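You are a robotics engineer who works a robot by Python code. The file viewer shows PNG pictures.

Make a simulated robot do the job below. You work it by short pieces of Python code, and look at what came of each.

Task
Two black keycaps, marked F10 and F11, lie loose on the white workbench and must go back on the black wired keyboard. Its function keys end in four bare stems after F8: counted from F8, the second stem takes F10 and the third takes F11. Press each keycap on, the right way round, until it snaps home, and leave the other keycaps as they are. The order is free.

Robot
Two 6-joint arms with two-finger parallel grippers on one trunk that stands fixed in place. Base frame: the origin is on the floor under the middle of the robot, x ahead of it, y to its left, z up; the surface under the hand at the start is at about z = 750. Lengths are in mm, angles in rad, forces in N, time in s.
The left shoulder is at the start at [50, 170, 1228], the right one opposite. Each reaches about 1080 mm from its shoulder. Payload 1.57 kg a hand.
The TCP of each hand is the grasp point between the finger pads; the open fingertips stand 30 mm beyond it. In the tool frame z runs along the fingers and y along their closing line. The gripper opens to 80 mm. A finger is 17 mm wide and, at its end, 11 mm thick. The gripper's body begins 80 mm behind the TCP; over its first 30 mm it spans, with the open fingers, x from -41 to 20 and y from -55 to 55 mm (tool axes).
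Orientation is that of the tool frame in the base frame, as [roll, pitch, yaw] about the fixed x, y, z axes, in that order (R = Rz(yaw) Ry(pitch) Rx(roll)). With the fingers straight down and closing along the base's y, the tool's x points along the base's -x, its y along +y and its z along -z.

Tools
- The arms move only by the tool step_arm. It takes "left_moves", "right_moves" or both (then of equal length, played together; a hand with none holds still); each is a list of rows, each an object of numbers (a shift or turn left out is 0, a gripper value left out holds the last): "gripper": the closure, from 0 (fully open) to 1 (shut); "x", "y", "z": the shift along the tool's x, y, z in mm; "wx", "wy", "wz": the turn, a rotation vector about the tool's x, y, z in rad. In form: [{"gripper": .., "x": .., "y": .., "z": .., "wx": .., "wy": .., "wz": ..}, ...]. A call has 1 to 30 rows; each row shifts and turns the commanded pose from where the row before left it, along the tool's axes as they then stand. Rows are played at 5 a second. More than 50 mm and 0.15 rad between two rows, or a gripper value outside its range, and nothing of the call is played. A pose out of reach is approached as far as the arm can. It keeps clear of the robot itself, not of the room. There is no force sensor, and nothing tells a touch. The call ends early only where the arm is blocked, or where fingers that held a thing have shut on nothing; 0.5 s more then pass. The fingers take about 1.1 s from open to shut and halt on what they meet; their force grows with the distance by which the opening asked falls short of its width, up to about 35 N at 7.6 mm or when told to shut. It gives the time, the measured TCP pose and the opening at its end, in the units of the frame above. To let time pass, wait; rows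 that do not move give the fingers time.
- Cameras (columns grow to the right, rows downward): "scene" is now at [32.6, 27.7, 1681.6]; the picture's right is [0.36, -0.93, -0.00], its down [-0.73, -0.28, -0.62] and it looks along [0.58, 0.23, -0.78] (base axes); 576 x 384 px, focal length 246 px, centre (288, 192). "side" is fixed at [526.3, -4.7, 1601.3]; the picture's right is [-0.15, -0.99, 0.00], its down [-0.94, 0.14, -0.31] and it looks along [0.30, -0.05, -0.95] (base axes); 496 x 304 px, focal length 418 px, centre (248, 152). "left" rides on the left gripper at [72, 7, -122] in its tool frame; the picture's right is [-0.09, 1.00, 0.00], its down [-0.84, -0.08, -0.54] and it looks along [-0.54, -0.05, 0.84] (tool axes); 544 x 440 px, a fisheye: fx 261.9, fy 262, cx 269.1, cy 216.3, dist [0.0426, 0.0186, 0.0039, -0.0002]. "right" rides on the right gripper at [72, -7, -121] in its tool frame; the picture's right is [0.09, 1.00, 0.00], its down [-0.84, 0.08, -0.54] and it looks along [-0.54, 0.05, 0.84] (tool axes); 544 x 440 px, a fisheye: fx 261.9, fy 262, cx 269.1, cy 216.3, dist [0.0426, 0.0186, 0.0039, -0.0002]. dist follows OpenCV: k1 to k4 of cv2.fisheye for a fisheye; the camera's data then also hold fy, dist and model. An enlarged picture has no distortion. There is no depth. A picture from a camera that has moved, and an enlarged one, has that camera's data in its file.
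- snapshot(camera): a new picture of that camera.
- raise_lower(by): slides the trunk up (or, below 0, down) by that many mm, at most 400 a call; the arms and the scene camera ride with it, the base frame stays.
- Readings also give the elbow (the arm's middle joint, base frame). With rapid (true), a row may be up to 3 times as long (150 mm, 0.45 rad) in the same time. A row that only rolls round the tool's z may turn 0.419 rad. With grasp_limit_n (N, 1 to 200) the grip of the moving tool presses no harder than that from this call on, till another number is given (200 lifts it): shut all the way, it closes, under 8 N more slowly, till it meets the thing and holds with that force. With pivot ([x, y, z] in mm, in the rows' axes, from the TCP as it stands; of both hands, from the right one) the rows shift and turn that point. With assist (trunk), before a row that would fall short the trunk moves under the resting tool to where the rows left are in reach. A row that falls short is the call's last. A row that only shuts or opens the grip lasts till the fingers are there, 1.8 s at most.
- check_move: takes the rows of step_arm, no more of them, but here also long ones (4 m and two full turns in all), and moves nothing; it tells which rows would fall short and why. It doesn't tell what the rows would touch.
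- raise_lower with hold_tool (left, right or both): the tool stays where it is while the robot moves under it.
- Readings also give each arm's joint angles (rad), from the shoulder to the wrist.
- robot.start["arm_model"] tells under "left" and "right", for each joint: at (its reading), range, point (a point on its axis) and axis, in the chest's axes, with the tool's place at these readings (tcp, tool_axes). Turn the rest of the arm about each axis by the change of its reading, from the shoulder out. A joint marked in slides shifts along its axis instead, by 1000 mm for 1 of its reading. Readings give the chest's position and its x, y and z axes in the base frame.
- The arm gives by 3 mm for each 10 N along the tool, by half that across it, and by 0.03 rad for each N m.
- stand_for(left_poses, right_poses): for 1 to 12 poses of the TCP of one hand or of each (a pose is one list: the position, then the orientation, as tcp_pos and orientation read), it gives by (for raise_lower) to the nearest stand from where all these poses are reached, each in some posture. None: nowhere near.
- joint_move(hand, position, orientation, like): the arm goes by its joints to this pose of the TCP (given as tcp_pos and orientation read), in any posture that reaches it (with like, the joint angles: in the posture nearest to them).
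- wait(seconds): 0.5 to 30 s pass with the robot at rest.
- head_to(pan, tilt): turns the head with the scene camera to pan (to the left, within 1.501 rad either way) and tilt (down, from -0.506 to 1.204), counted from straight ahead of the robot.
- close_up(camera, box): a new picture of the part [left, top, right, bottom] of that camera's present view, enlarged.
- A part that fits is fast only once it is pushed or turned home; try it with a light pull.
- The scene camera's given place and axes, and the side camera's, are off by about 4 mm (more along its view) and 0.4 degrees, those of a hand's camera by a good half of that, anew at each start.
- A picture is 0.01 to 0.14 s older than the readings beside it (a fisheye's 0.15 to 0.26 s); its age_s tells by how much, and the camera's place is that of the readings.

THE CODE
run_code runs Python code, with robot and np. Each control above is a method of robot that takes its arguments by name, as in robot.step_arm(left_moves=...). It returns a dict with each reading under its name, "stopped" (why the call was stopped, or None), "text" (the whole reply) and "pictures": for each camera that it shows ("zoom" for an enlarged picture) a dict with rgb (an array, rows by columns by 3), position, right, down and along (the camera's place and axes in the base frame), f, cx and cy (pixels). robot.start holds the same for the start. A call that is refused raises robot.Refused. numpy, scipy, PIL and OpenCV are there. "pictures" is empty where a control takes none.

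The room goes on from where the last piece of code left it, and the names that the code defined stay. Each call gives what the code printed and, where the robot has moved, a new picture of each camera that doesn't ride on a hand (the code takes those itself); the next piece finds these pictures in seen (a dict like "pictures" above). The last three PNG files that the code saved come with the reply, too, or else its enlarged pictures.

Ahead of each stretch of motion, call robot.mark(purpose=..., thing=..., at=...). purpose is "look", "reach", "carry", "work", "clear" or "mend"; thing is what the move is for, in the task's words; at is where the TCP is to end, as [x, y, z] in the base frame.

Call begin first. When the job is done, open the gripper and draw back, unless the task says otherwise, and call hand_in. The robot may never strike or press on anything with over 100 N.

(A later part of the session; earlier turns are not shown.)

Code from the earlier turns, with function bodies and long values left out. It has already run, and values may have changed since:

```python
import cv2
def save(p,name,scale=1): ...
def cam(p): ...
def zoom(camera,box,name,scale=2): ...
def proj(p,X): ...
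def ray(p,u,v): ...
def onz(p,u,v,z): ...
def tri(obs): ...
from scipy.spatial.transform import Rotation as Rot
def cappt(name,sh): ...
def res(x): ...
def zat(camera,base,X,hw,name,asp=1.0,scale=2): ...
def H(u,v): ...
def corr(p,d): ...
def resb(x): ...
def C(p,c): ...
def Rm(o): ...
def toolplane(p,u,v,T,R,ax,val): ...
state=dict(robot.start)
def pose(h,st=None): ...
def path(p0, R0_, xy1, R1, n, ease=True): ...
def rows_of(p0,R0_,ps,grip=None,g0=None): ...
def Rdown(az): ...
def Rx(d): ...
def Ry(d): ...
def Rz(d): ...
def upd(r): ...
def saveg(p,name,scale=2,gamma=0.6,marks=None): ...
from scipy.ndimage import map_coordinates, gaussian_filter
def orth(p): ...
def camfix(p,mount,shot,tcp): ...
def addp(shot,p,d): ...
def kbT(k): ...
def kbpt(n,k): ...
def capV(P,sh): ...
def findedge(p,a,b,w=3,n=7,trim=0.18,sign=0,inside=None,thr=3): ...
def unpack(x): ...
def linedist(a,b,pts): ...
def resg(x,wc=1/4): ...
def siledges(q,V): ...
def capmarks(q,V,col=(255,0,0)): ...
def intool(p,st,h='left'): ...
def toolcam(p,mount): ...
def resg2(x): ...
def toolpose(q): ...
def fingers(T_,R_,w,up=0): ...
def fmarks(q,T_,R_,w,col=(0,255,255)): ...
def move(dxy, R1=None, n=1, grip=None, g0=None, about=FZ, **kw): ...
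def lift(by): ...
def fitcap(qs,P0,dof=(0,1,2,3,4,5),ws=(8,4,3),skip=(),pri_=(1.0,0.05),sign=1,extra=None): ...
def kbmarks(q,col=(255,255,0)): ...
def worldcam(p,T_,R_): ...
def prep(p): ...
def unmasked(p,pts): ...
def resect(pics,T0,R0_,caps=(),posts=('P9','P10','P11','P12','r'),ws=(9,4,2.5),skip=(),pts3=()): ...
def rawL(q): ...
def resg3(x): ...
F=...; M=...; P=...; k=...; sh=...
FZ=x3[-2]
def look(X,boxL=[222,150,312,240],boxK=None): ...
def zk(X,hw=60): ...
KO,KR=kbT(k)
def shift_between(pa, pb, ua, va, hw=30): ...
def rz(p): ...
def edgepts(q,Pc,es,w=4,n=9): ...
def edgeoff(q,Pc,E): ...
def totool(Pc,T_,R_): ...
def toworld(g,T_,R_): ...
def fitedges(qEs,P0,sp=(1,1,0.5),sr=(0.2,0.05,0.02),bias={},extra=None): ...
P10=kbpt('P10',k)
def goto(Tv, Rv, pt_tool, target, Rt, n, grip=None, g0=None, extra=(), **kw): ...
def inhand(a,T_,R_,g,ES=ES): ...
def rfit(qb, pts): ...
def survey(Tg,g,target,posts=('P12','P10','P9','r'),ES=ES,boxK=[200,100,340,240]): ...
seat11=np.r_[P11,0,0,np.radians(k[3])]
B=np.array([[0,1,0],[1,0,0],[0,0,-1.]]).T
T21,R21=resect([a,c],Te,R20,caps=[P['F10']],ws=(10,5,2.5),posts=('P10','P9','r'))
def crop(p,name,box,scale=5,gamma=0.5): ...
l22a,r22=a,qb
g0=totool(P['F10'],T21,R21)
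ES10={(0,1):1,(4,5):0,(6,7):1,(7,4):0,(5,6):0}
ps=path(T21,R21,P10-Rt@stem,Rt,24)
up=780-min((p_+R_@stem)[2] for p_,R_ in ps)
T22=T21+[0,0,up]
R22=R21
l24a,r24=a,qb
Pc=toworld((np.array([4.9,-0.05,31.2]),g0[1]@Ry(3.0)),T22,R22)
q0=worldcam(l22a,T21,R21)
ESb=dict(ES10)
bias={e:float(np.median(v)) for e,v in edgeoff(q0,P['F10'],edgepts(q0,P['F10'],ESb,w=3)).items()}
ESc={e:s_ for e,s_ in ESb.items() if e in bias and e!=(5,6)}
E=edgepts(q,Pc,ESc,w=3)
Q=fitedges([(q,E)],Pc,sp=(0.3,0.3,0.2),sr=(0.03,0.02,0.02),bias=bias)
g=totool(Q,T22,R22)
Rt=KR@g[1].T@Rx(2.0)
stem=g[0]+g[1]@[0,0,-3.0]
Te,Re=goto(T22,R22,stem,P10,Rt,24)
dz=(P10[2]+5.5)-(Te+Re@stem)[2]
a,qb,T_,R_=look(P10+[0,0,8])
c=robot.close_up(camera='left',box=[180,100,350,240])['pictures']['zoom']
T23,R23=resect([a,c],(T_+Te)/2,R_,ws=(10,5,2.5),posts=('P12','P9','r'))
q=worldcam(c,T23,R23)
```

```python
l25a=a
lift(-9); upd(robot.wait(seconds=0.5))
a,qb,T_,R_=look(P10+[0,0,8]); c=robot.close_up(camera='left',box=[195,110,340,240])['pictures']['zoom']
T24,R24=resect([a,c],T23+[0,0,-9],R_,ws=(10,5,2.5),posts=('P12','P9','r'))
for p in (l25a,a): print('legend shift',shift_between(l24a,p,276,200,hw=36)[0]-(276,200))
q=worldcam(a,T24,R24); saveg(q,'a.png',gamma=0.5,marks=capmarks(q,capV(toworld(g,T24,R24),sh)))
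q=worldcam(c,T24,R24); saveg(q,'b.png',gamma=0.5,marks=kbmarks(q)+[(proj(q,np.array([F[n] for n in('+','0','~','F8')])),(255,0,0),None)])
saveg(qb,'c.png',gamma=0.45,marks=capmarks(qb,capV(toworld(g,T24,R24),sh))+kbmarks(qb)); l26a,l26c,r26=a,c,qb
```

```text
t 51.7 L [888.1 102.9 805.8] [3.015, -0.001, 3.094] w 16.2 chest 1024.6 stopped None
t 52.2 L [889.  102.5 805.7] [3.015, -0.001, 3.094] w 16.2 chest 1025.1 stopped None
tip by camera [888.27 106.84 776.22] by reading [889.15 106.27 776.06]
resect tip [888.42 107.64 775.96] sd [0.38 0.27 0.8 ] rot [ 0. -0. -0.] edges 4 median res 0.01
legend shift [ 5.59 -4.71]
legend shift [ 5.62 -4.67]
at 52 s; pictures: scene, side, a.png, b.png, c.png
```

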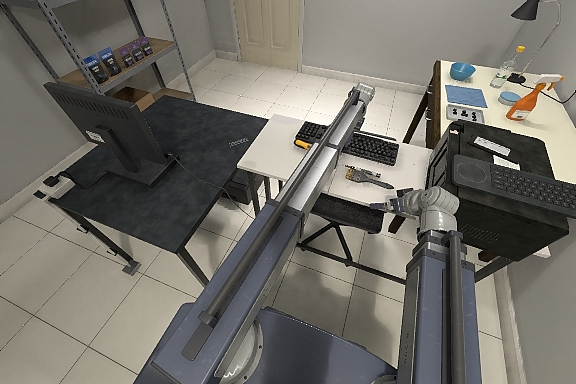

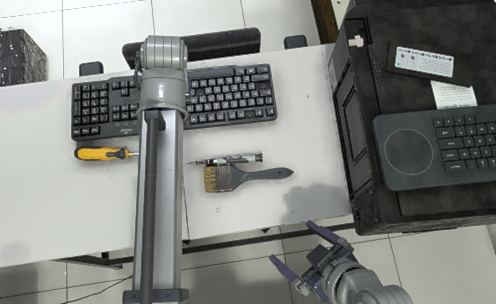

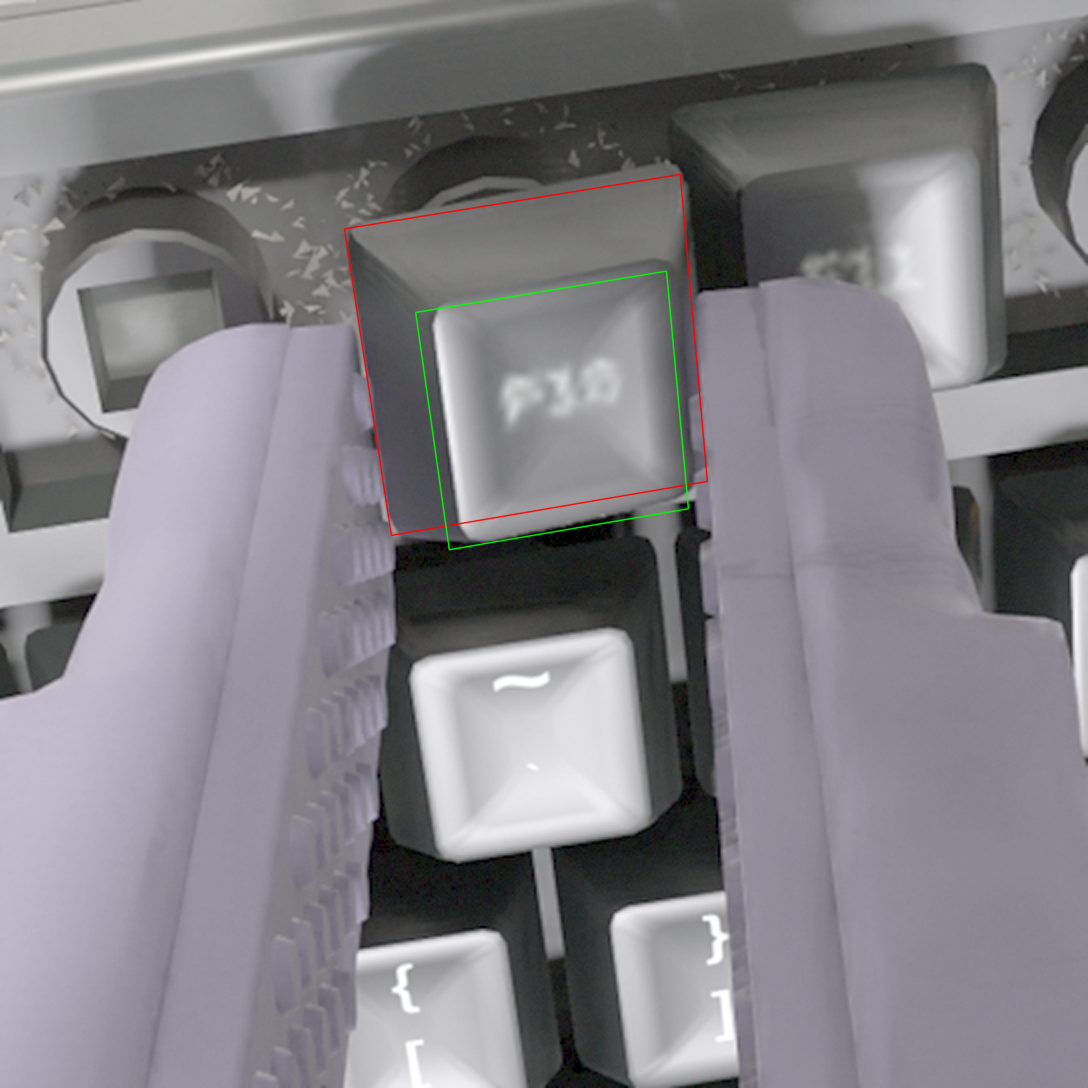

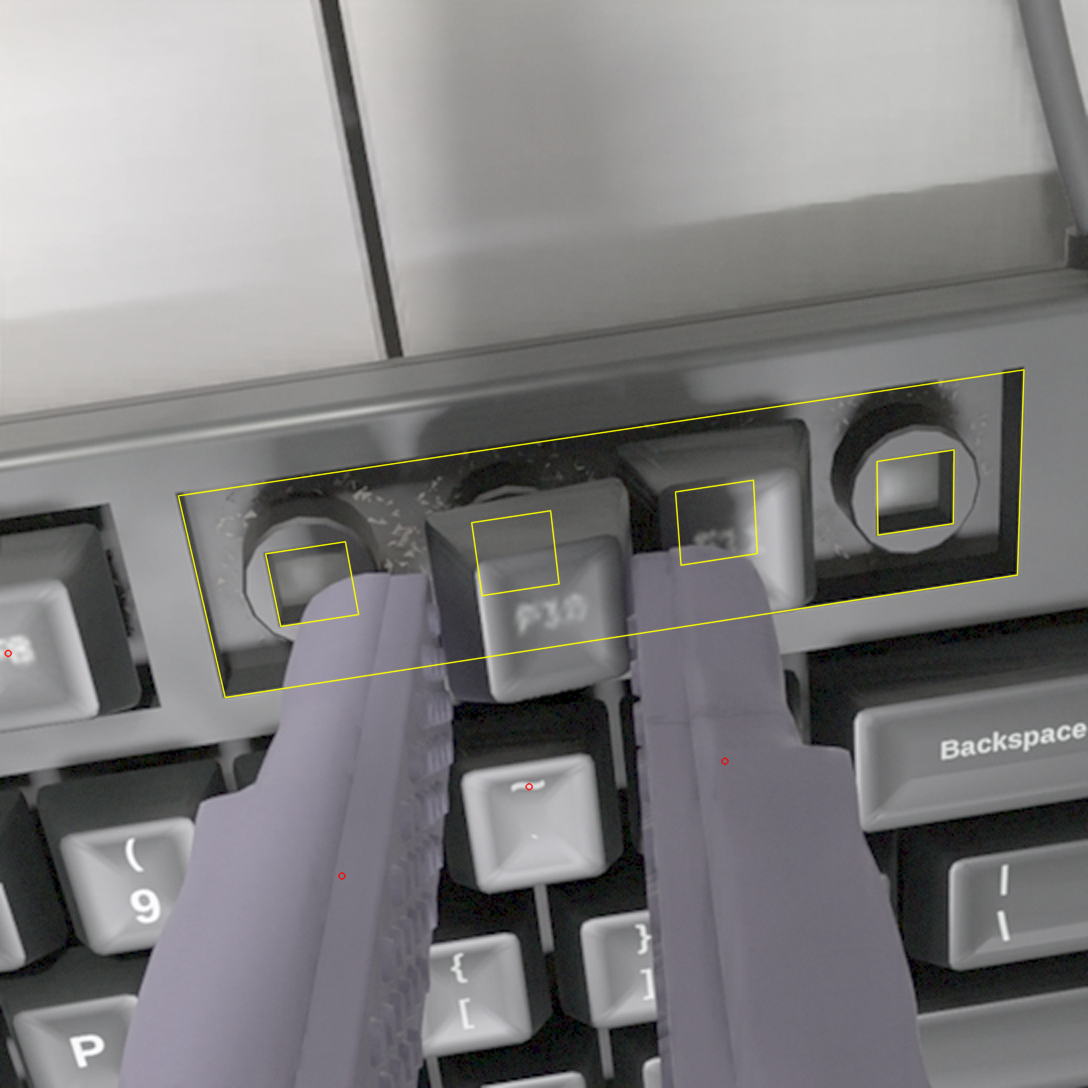

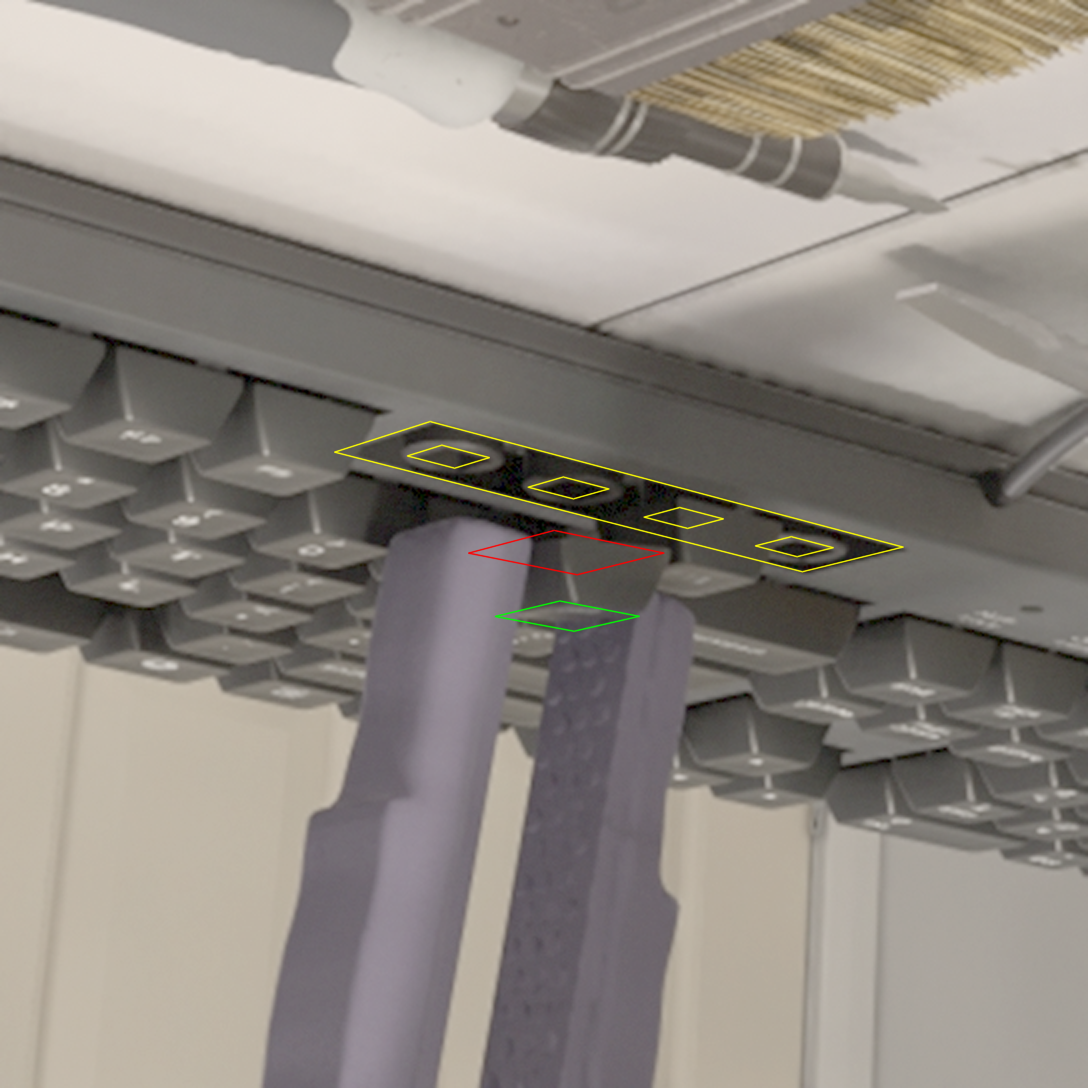

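```python
_prep=prep
def prep(p):
    p['_g']=gaussian_filter(np.asarray(p['rgb'],float).mean(2),0.7)
    t=toolcam(p,M['l']); m=np.zeros(p['_g'].shape,np.uint8); w=state['left_grip_width']
    for s_ in(-1,1):
        pts=np.array([[x_,s_*(w/2+y_),z_] for x_ in(-9.5,9.5) for y_ in(0,12.5) for z_ in(FZ+0.3,-60)])
        cv2.fillConvexPoly(m,cv2.convexHull(proj(t,pts).astype(np.int32)),1)
    if HELD is not None: cv2.fillConvexPoly(m,cv2.convexHull(proj(t,capV(toworld(HELD,np.zeros(3),np.eye(3)),sh)).astype(np.int32)),1)
    p['_m']=cv2.dilate(m,np.ones((7,7),np.uint8))>0; return p
HELD=g
a,c=l26a,l26c
T24,R24=resect([a,c],T24,R24,ws=(4,2.5),posts=('P12','P9','r'),skip=[('rBR','rBL')],pts3=[(a,kbpt('P9TL',k),78,290),(a,kbpt('P9TR',k),212,269),(a,kbpt('P9BL',k),101,412),(a,kbpt('rBL',k),9,532),(a,F['~'],522,682)])
q=worldcam(a,T24,R24); Pold=toworld(g,T24,R24)
leg=np.array([0,1.0,7.9]); uvleg=proj(q,Pold[:3]+Rm(Pold[3:])@leg)+[5.6,-4.7]
Pc=toworld((g[0]+[0,0,0.7],g[1]@Ry(4.0)),T24,R24)
E=edgepts(q,Pc,{(0,1):0,(4,5):0,(6,7):0,(7,4):0},w=4)
Q=fitedges([(q,E)],Pc,sp=(0.2,0.3,0.6),sr=(0.02,0.05,0.01),bias=bias,extra=lambda Z:(proj(q,Z[:3]+Rm(Z[3:])@leg)-uvleg)/0.2); print(edgeoff(q,Q,E))
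g2=totool(Q,T24,R24); print(g2[0],'tool rel. to cap',np.degrees(Rot.from_matrix(B.T@g2[1].T).as_rotvec()),'cap',np.degrees(Q[3:]))
def report(T_,R_,g):
    Q=toworld(g,T_,R_); print('peg rel. to hole (right, rear, up)',KR.T@(Q[:3]+Rm(Q[3:])@[0,0,-3.0]-P10),'cap',np.degrees(Q[3:]))
    for f in fingers(T_,R_,16.4,up=-1.3): print(((f-P10)@KR).round(1).tolist())
report(T24,R24,g2)
saveg(q,'a.png',gamma=0.5,marks=capmarks(q,capV(Q,sh))+kbmarks(q)+capmarks(q,capV(seat11,sh)))
saveg(r26,'b.png',gamma=0.45,marks=capmarks(r26,capV(Q,sh))); crop(r26,'c.png',(170,190,420,350),scale=4,gamma=0.45)
```

```text
resect tip [888.57 107.72 775.75] sd [0.07 0.04 0.14] rot [-0.01 -0.    0.03] edges 3 median res 0.11
{(0, 1): array([-1.1, -0.8, -0.8, -0.8, -0.6, -0.9, -0.6, -0.6]), (4, 5): array([-3.3, -1.9, -1.9, -1.8, -1.9, -2. , -5.7, -5.5, -5.5]), (6, 7): array([ 2.2,  0.3, -0.5, -0.6, -0.5, -0.8, -0.8, -0.5, -0.5]), (7, 4): array([0.6, 0.5, 0.6, 0.6, 0.6, 0.6, 0.6, 0.6, 0.7])}
[ 5.33 -0.08 31.94] tool rel. to cap [-14.24  -3.4    0.64] cap [ 3.42  6.96 88.42]
peg rel. to hole (right, rear, up) [ 0.34 -0.1   4.71] cap [ 3.42  6.96 88.42]
[[-7.4, 3.0, 7.4], [-18.3, 3.2, 6.0], [-18.6, -13.8, 6.0], [-7.6, -14.0, 7.4]]
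[[8.9, 2.8, 9.5], [19.8, 2.6, 10.9], [19.5, -14.4, 10.9], [8.6, -14.2, 9.5]]
at 52 s; pictures: a.png, b.png, c.png
```

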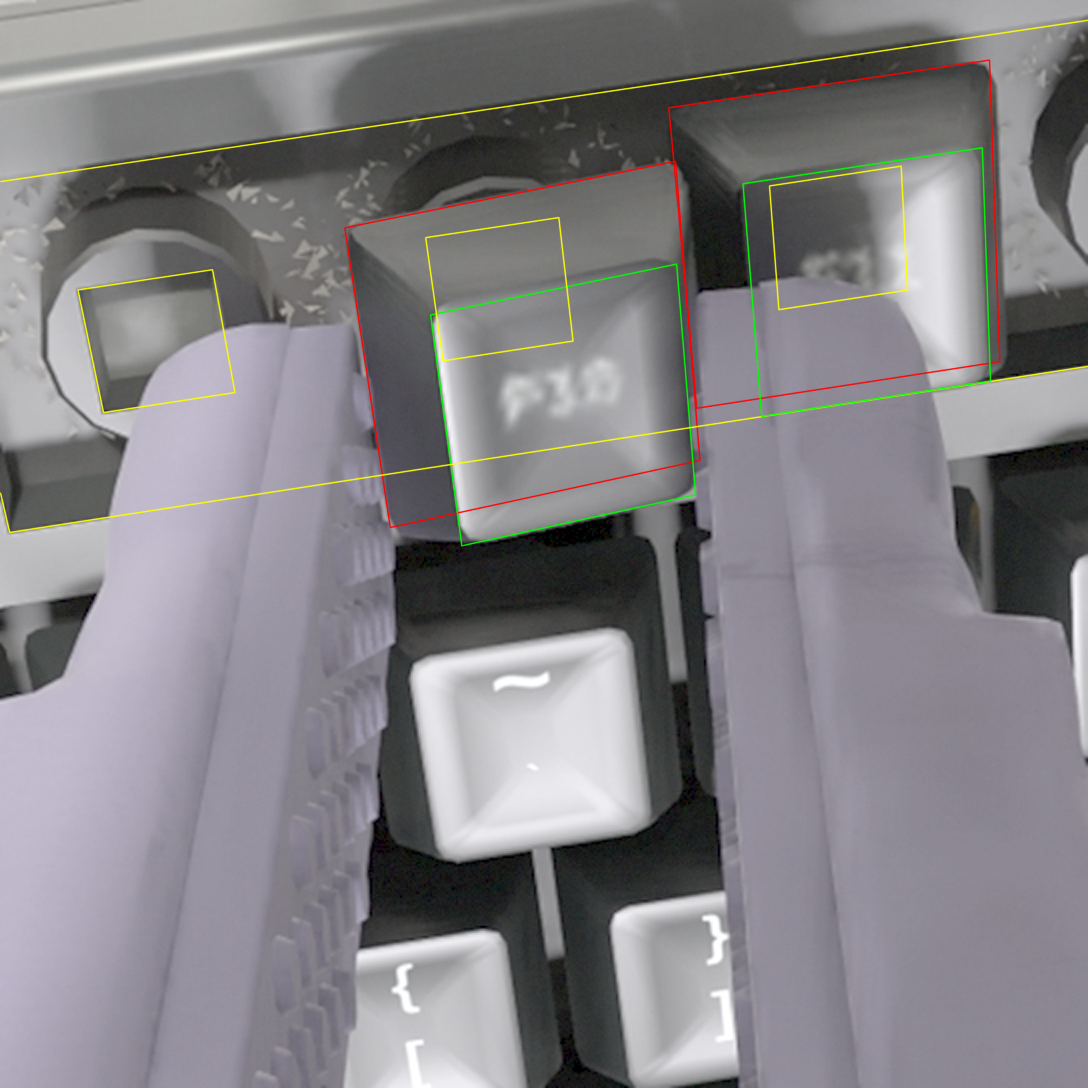

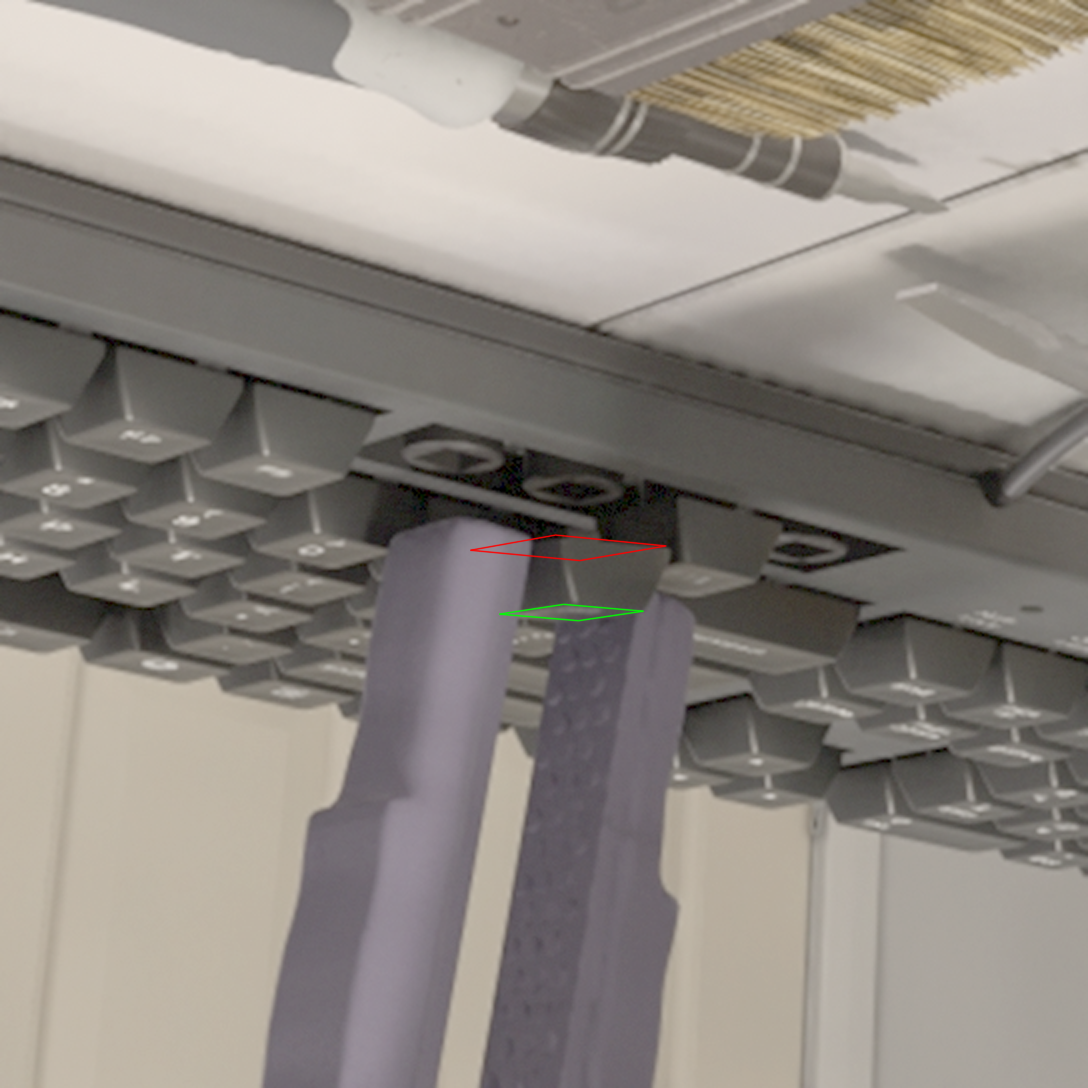

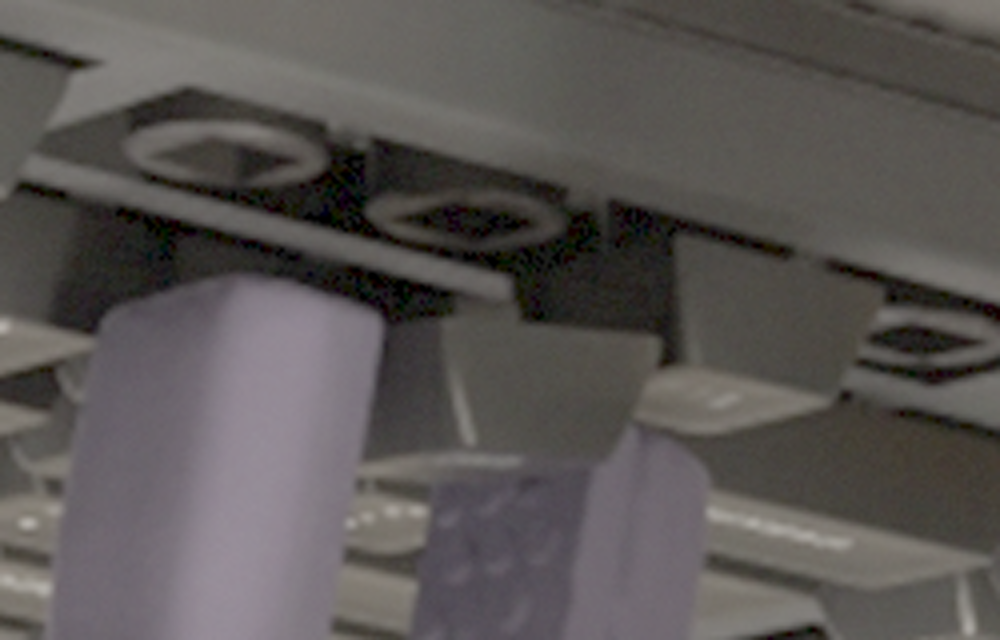

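```python
g=g2; HELD=g; stem=g[0]+g[1]@[0,0,-3.0]
Rt=KR@Rx(-3.0)@Ry(-2.3)@KR.T@R24
Te,Re=goto(T24,R24,stem,P10+KR@[-0.1,0,0],Rt,2,extra=[{}])
report(Te,Re,g)
def kbpts(a,T_,R_,ref):
    # follow known corners from a reference picture
    p0,T0_,R0_,names_=ref; q0=worldcam(p0,T0_,R0_); q=worldcam(a,T_,R_); out=[]
    g0_=np.asarray(p0['rgb'],np.float32).mean(2); g1_=np.asarray(a['rgb'],np.float32).mean(2)
    for X in names_:
        u0=proj(q0,X); u1=proj(q,X)
        t=cv2.getRectSubPix(g0_,(19,19),tuple(map(float,u0))); s_=cv2.getRectSubPix(g1_,(47,47),tuple(map(float,u1)))
        m=cv2.matchTemplate(s_,t,cv2.TM_CCOEFF_NORMED); j,i=np.unravel_index(m.argmax(),m.shape)
        if m.max()<0.8 or min(i,j)==0 or max(i,j)==28: continue
        dx=0.5*(m[j,i-1]-m[j,i+1])/(m[j,i-1]-2*m[j,i]+m[j,i+1]); dy=0.5*(m[j-1,i]-m[j+1,i])/(m[j-1,i]-2*m[j,i]+m[j+1,i])
        w=u1+[i+dx-14,j+dy-14]; out.append((a,X,2*w[0]+0.5,2*w[1]+0.5))
    return out
REF=(l26c,T24,R24,[kbpt(n,k) for n in('P9TL','P9TR','rBL','rTL','rTR','rBR','P12BL','P12BR','P12TR')]+[F['~']])
def where(Te,Re):
    a,qb,T_,R_=look(P10+[0,0,8]); c=robot.close_up(camera='left',box=[195,110,340,240])['pictures']['zoom']
    T0_=Te+FZ*Re[:,2]-FZ*R_[:,2]
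    pts=kbpts(c,T0_,R_,REF); print(len(pts),'corners')
    T_,R_=resect([c],T0_,R_,ws=(1,2.5),posts=('P12',),pts3=pts)
    return a,c,qb,T_,R_
a,c,qb,T25,R25=where(Te,Re); report(T25,R25,g); print('legend shift',shift_between(l26a,a,281,195,hw=36)[0]-(281,195))
q=worldcam(a,T25,R25); saveg(q,'a.png',gamma=0.5,marks=capmarks(q,capV(toworld(g,T25,R25),sh))+kbmarks(q)); crop(qb,'c.png',(170,190,420,350),scale=4,gamma=0.45)
```

```text
t 52.9 L [885.4 101.5 807.5] [2.972, 0.056, 3.1] w 16.2 chest 1025.1 stopped None
peg rel. to hole (right, rear, up) [-0.1  -0.    6.26] cap [ 0.4   4.66 88.17]
[[-7.9, 3.2, 8.5], [-18.8, 3.3, 6.7], [-19.0, -13.7, 7.5], [-8.2, -13.7, 9.4]]
[[8.2, 3.1, 11.2], [19.1, 3.1, 13.1], [18.8, -13.9, 13.9], [8.0, -13.8, 12.1]]
tip by camera [885.83 106.16 777.86] by reading [887.26 106.47 778.1 ]
10 corners
resect tip [887.89 107.57 776.67] sd [0.12 0.06 0.21] rot [-0.02  0.02  0.25] edges 2 median res 0.3
peg rel. to hole (right, rear, up) [0.32 0.29 5.34] cap [ 0.19  4.6  88.75]
[[-7.6, 3.4, 7.5], [-18.4, 3.4, 5.7], [-18.5, -13.6, 6.6], [-7.6, -13.5, 8.5]]
[[8.6, 3.5, 10.3], [19.5, 3.6, 12.1], [19.4, -13.4, 13.1], [8.5, -13.4, 11.2]]
legend shift [0.02 0.2 ]
at 53 s; pictures: scene, side, a.png, c.png
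```

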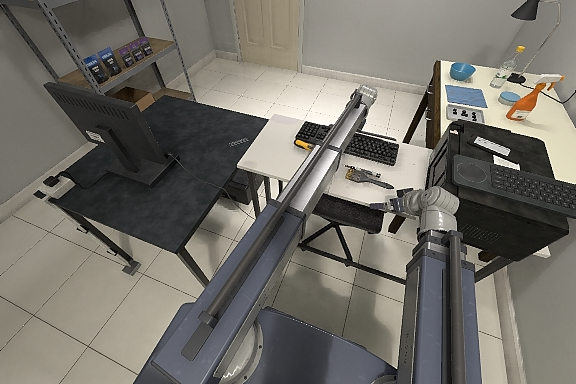

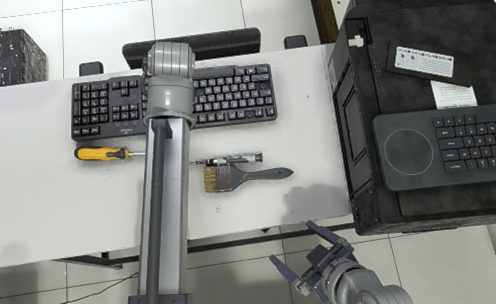

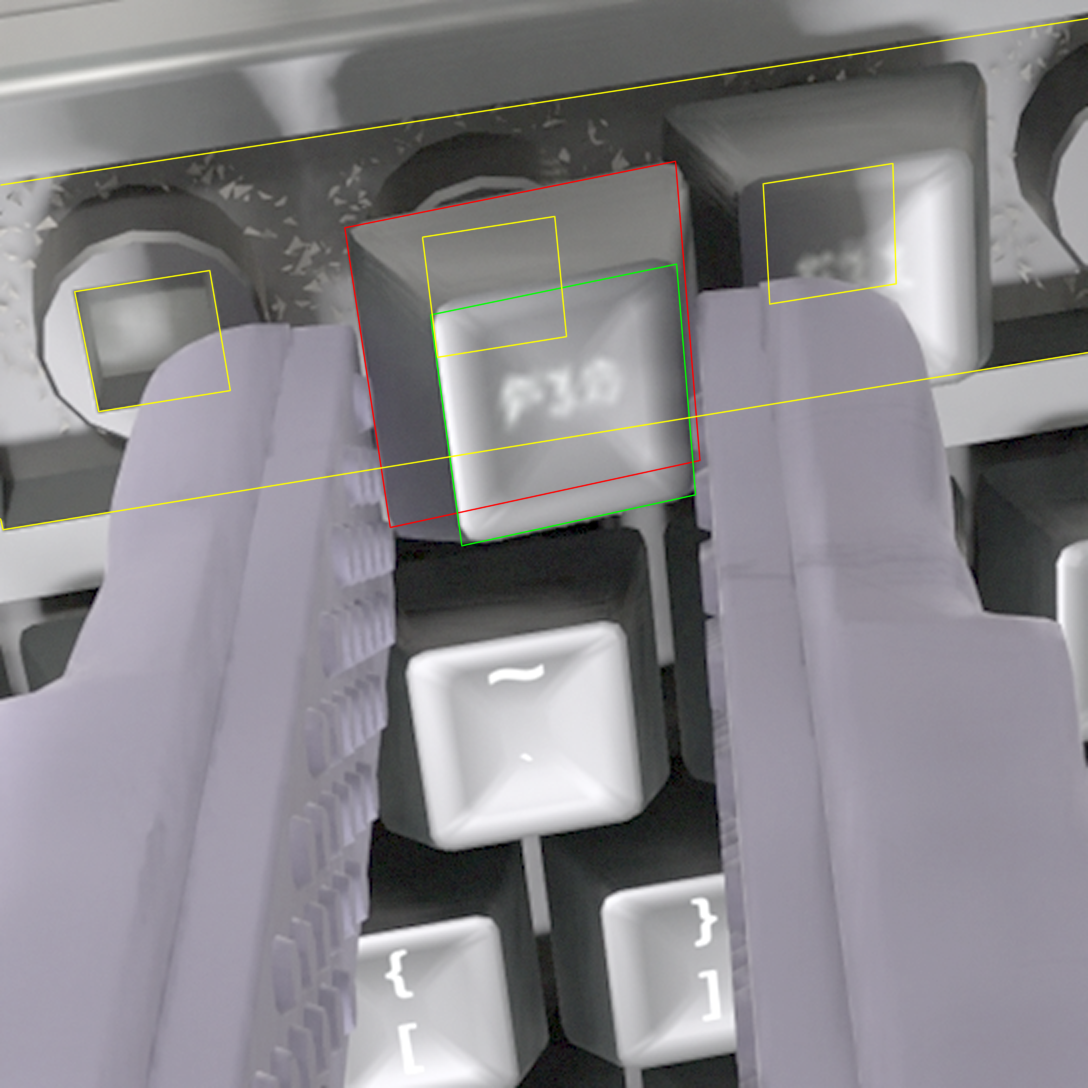

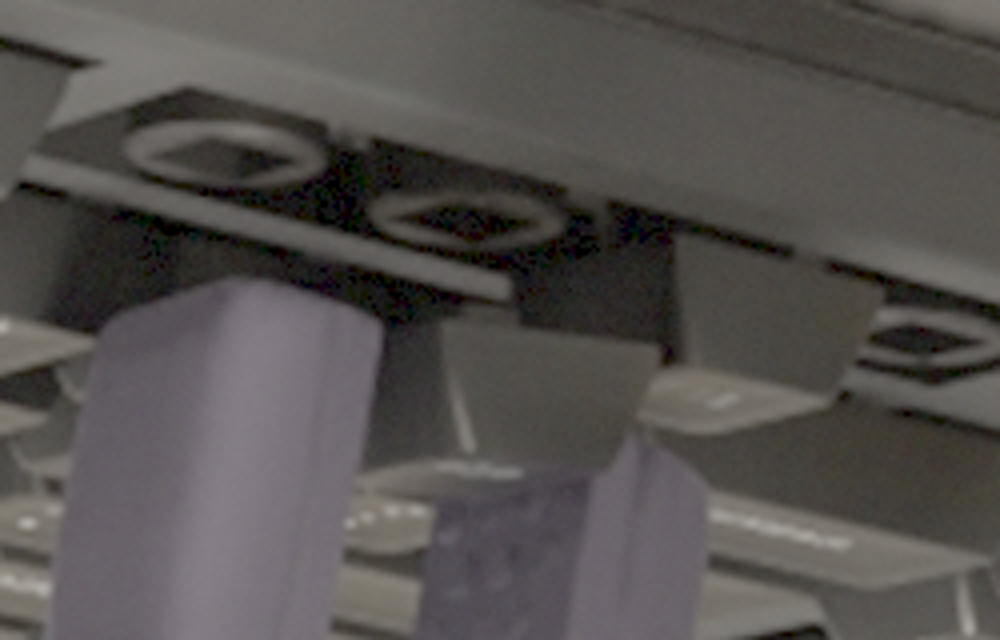

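```python
lift(-5.0); upd(robot.wait(seconds=0.5))
a,c,qb,T26,R26=where(T25+[0,0,-4.7],R25); report(T26,R26,g); print('legend shift',shift_between(l26a,a,281,195,hw=36)[0]-(281,195))
q=worldcam(a,T26,R26); saveg(q,'a.png',gamma=0.5,marks=capmarks(q,capV(toworld(g,T26,R26),sh))+kbmarks(q)+capmarks(q,capV(seat11,sh))); crop(qb,'c.png',(170,190,420,350),scale=4,gamma=0.45)
```

```text
t 53.8 L [885.8 101.8 803.2] [2.972, 0.056, 3.1] w 16.2 chest 1019.2 stopped None
t 54.3 L [885.7 101.6 803.2] [2.972, 0.056, 3.1] w 16.2 chest 1019.2 stopped None
tip by camera [886.8  106.85 772.9 ] by reading [887.56 106.57 773.8 ]
9 corners
resect tip [887.52 107.39 772.67] sd [0.11 0.06 0.18] rot [-0.02  0.    0.1 ] edges 2 median res 0.24
peg rel. to hole (right, rear, up) [0.15 0.65 1.34] cap [ 0.17  4.56 88.56]
[[-7.7, 3.8, 3.5], [-18.6, 3.8, 1.7], [-18.7, -13.2, 2.6], [-7.8, -13.1, 4.5]]
[[8.5, 3.9, 6.3], [19.3, 3.9, 8.2], [19.2, -13.1, 9.1], [8.3, -13.1, 7.2]]
legend shift [0.03 0.07]
at 54 s; pictures: scene, side, a.png, c.png
```

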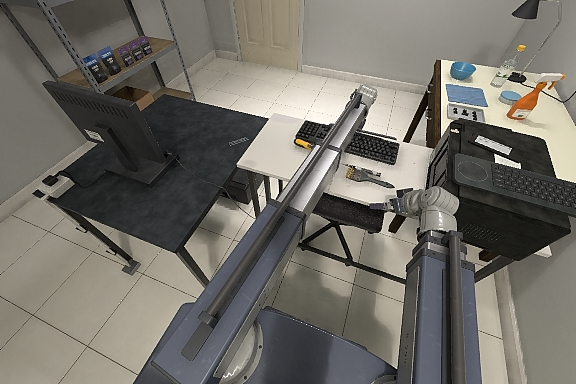

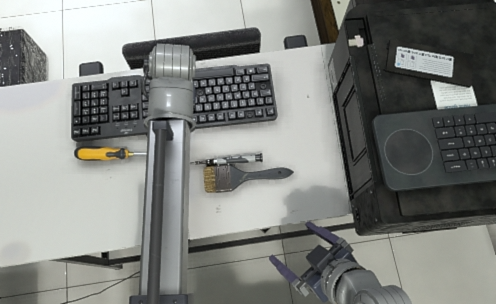

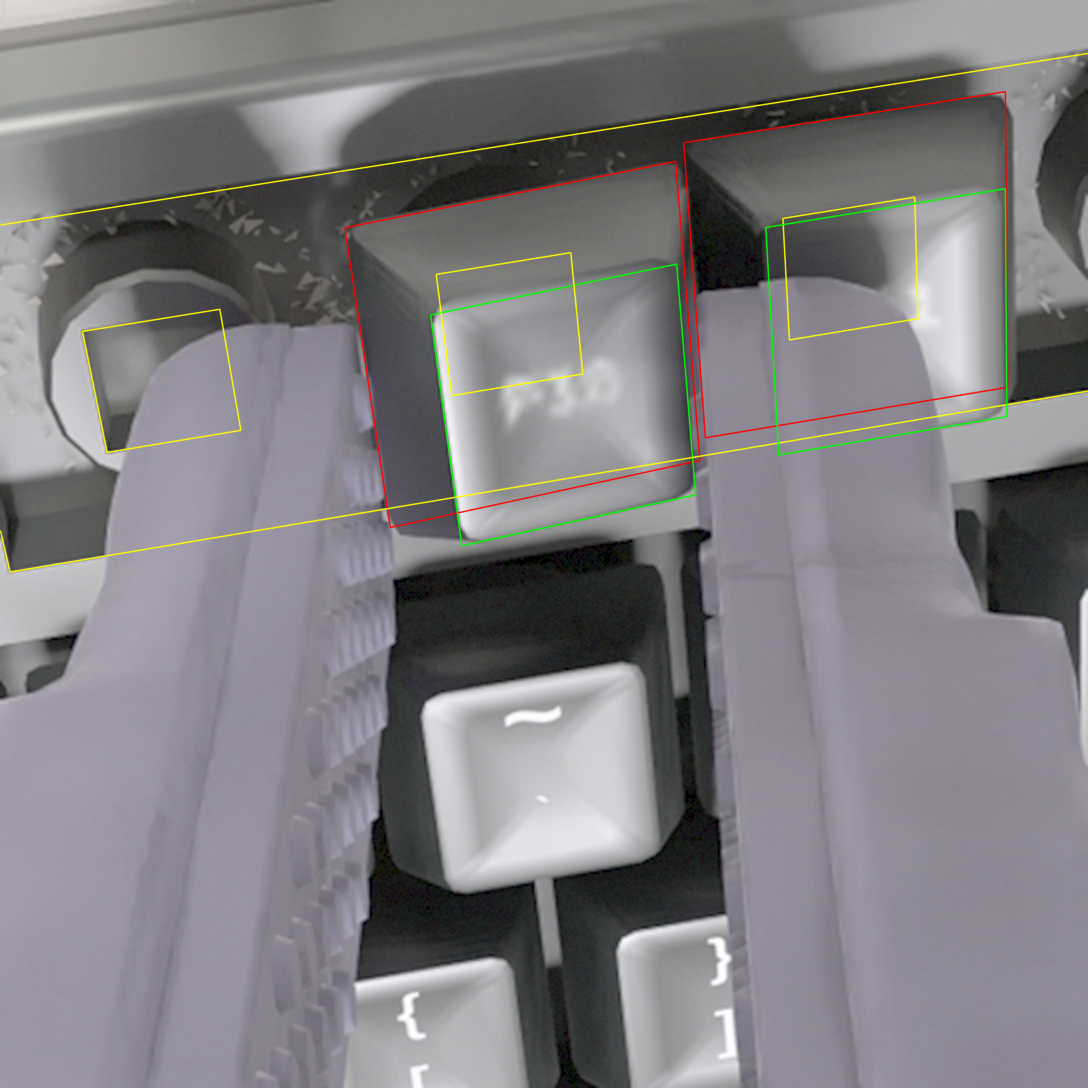

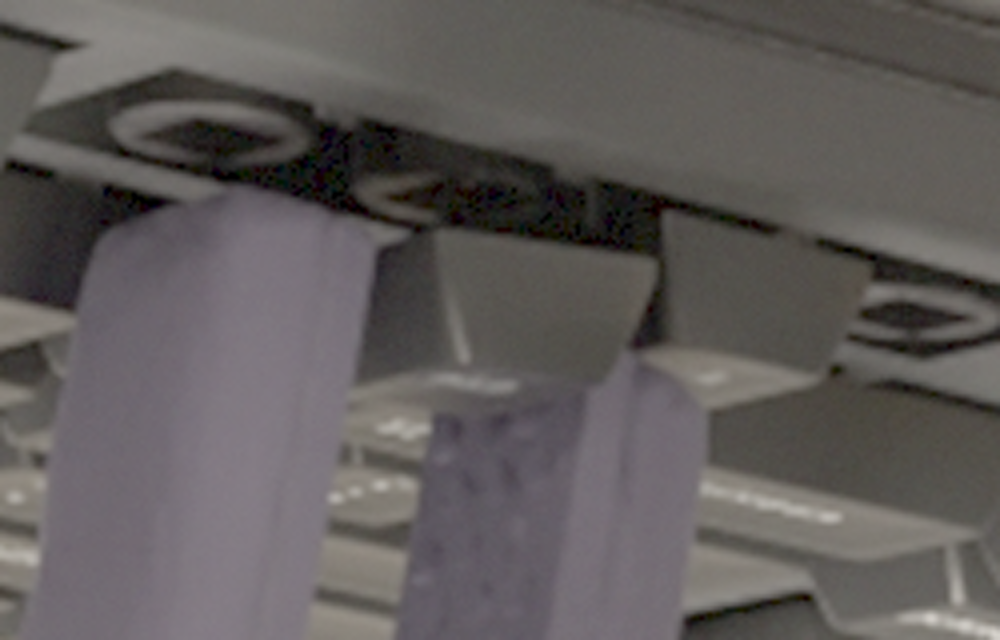

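```python
Te,Re=goto(T26,R26,stem,P10+KR@[0,0.1,0],R26,1)
lift(-1.8); upd(robot.wait(seconds=0.5))
a,c,qb,T27,R27=where(Te+[0,0,-1.8],R26); report(T27,R27,g); print('legend shift',shift_between(l26a,a,281,195,hw=36)[0]-(281,195))
q=worldcam(a,T27,R27); saveg(q,'a.png',gamma=0.5,marks=capmarks(q,capV(toworld(g,T27,R27),sh))+kbmarks(q)+capmarks(q,capV(seat11,sh))); crop(qb,'c.png',(170,190,420,350),scale=4,gamma=0.45)
```

```text
t 54.6 L [885.8 101.6 803.2] [2.972, 0.056, 3.1] w 16.2 chest 1019.2 stopped None
t 55.2 L [886.2 100.1 802.5] [2.972, 0.056, 3.1] w 16.2 chest 1019.0 stopped None
t 55.7 L [886.2 100.2 802.6] [2.972, 0.056, 3.1] w 16.1 chest 1019.0 stopped None
tip by camera [888.06 105.65 772.2 ] by reading [888.06 105.17 773.2 ]
9 corners
resect tip [888.43 106.85 771.54] sd [0.11 0.06 0.18] rot [-0.02  0.01  0.12] edges 2 median res 0.24
peg rel. to hole (right, rear, up) [-0.37 -0.27  0.2 ] cap [ 0.2   4.6  88.58]
[[-8.2, 2.9, 2.4], [-19.1, 2.9, 0.6], [-19.2, -14.1, 1.5], [-8.4, -14.1, 3.4]]
[[7.9, 2.9, 5.2], [18.8, 3.0, 7.0], [18.7, -14.0, 7.9], [7.8, -14.0, 6.1]]
legend shift [0.02 0.08]
at 56 s; pictures: scene, side, a.png, c.png
```

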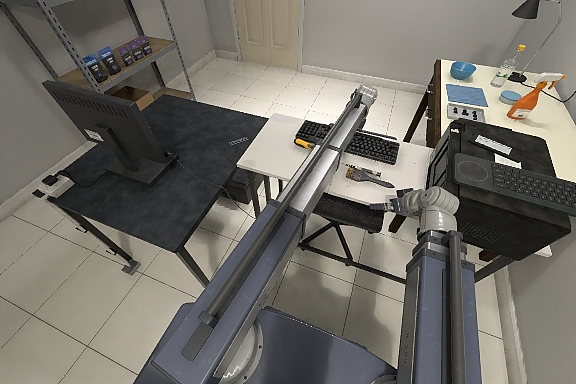

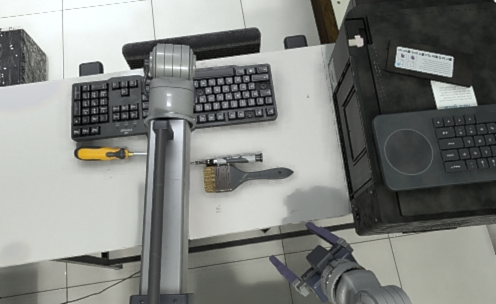

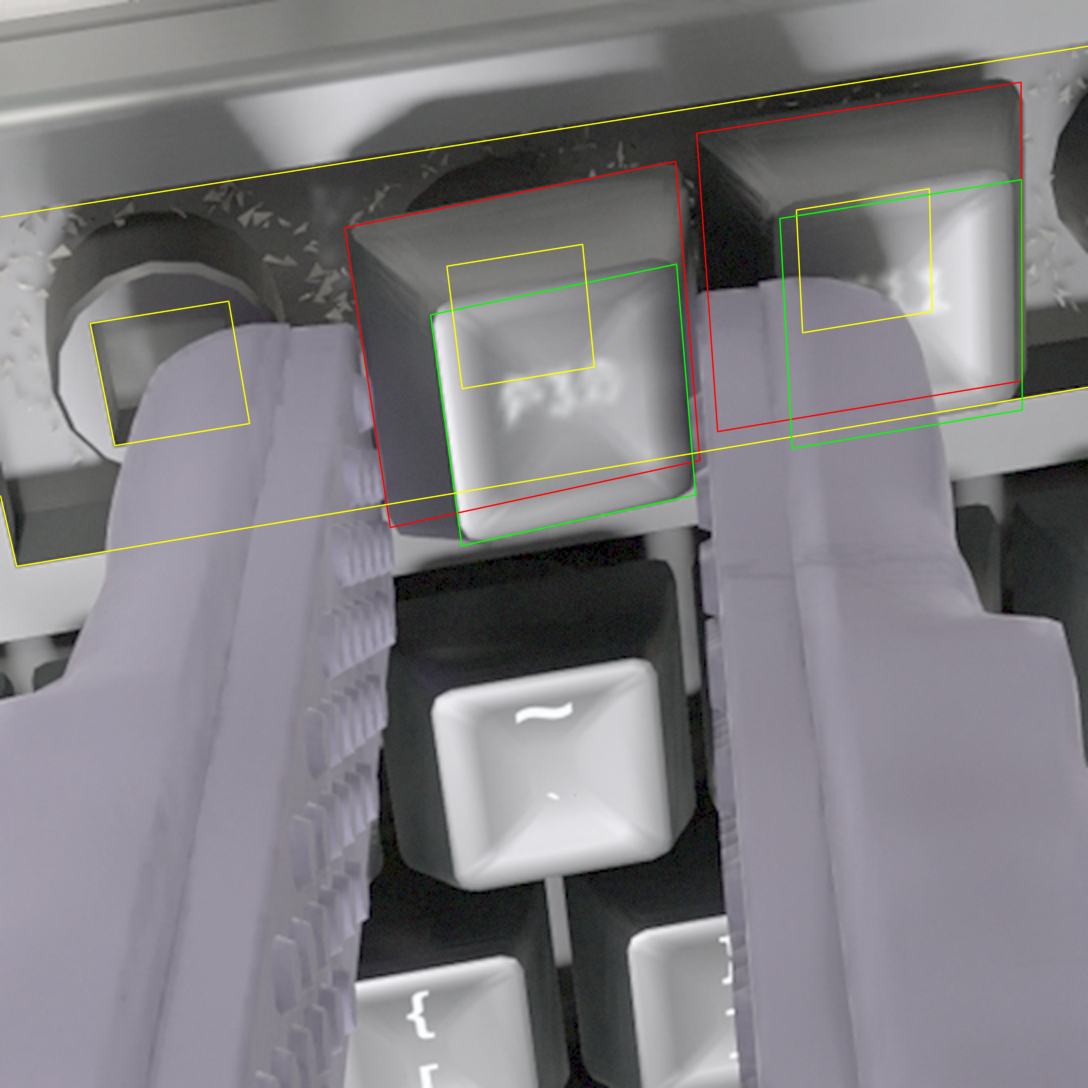

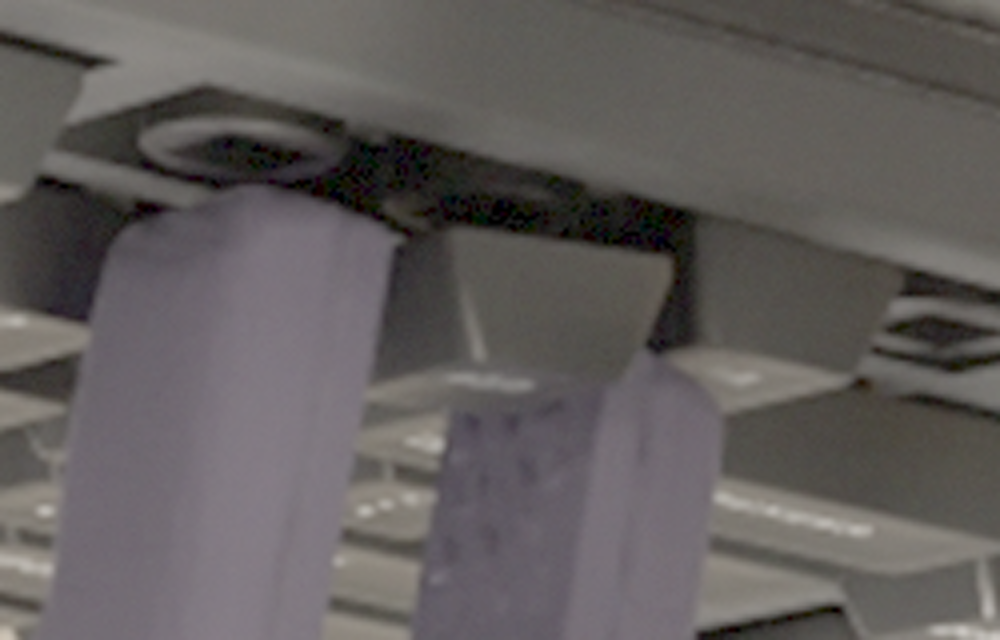

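```python
lift(-1.0); upd(robot.wait(seconds=0.5))
a,c,qb,T28,R28=where(T27+[0,0,-1.0],R27); report(T28,R28,g); print('legend shift',shift_between(l26a,a,281,195,hw=36)[0]-(281,195))
q=worldcam(a,T28,R28); saveg(q,'a.png',gamma=0.5,marks=capmarks(q,capV(toworld(g,T28,R28),sh))+kbmarks(q)+capmarks(q,capV(seat11,sh))); crop(qb,'c.png',(170,190,420,350),scale=4,gamma=0.45)
```

```text
t 56.4 L [886.9 100.4 799.6] [2.972, 0.056, 3.1] w 16.2 chest 1017.4 stopped None
t 56.9 L [886.4 100.2 799.6] [2.974, 0.056, 3.1] w 16.1 chest 1017.5 stopped None
tip by camera [886.8  104.93 770.1 ] by reading [888.25 105.11 770.19]
9 corners
resect tip [888.46 106.8  770.37] sd [0.1  0.05 0.17] rot [-0.02  0.    0.04] edges 2 median res 0.29
peg rel. to hole (right, rear, up) [-0.42 -0.3  -0.97] cap [ 0.22  4.68 88.49]
[[-8.3, 2.9, 1.3], [-19.1, 2.9, -0.6], [-19.3, -14.1, 0.4], [-8.4, -14.1, 2.2]]
[[7.9, 2.9, 4.0], [18.7, 2.9, 5.8], [18.6, -14.1, 6.7], [7.7, -14.1, 4.9]]
legend shift [-0.    0.07]
at 57 s; pictures: scene, side, a.png, c.png
```

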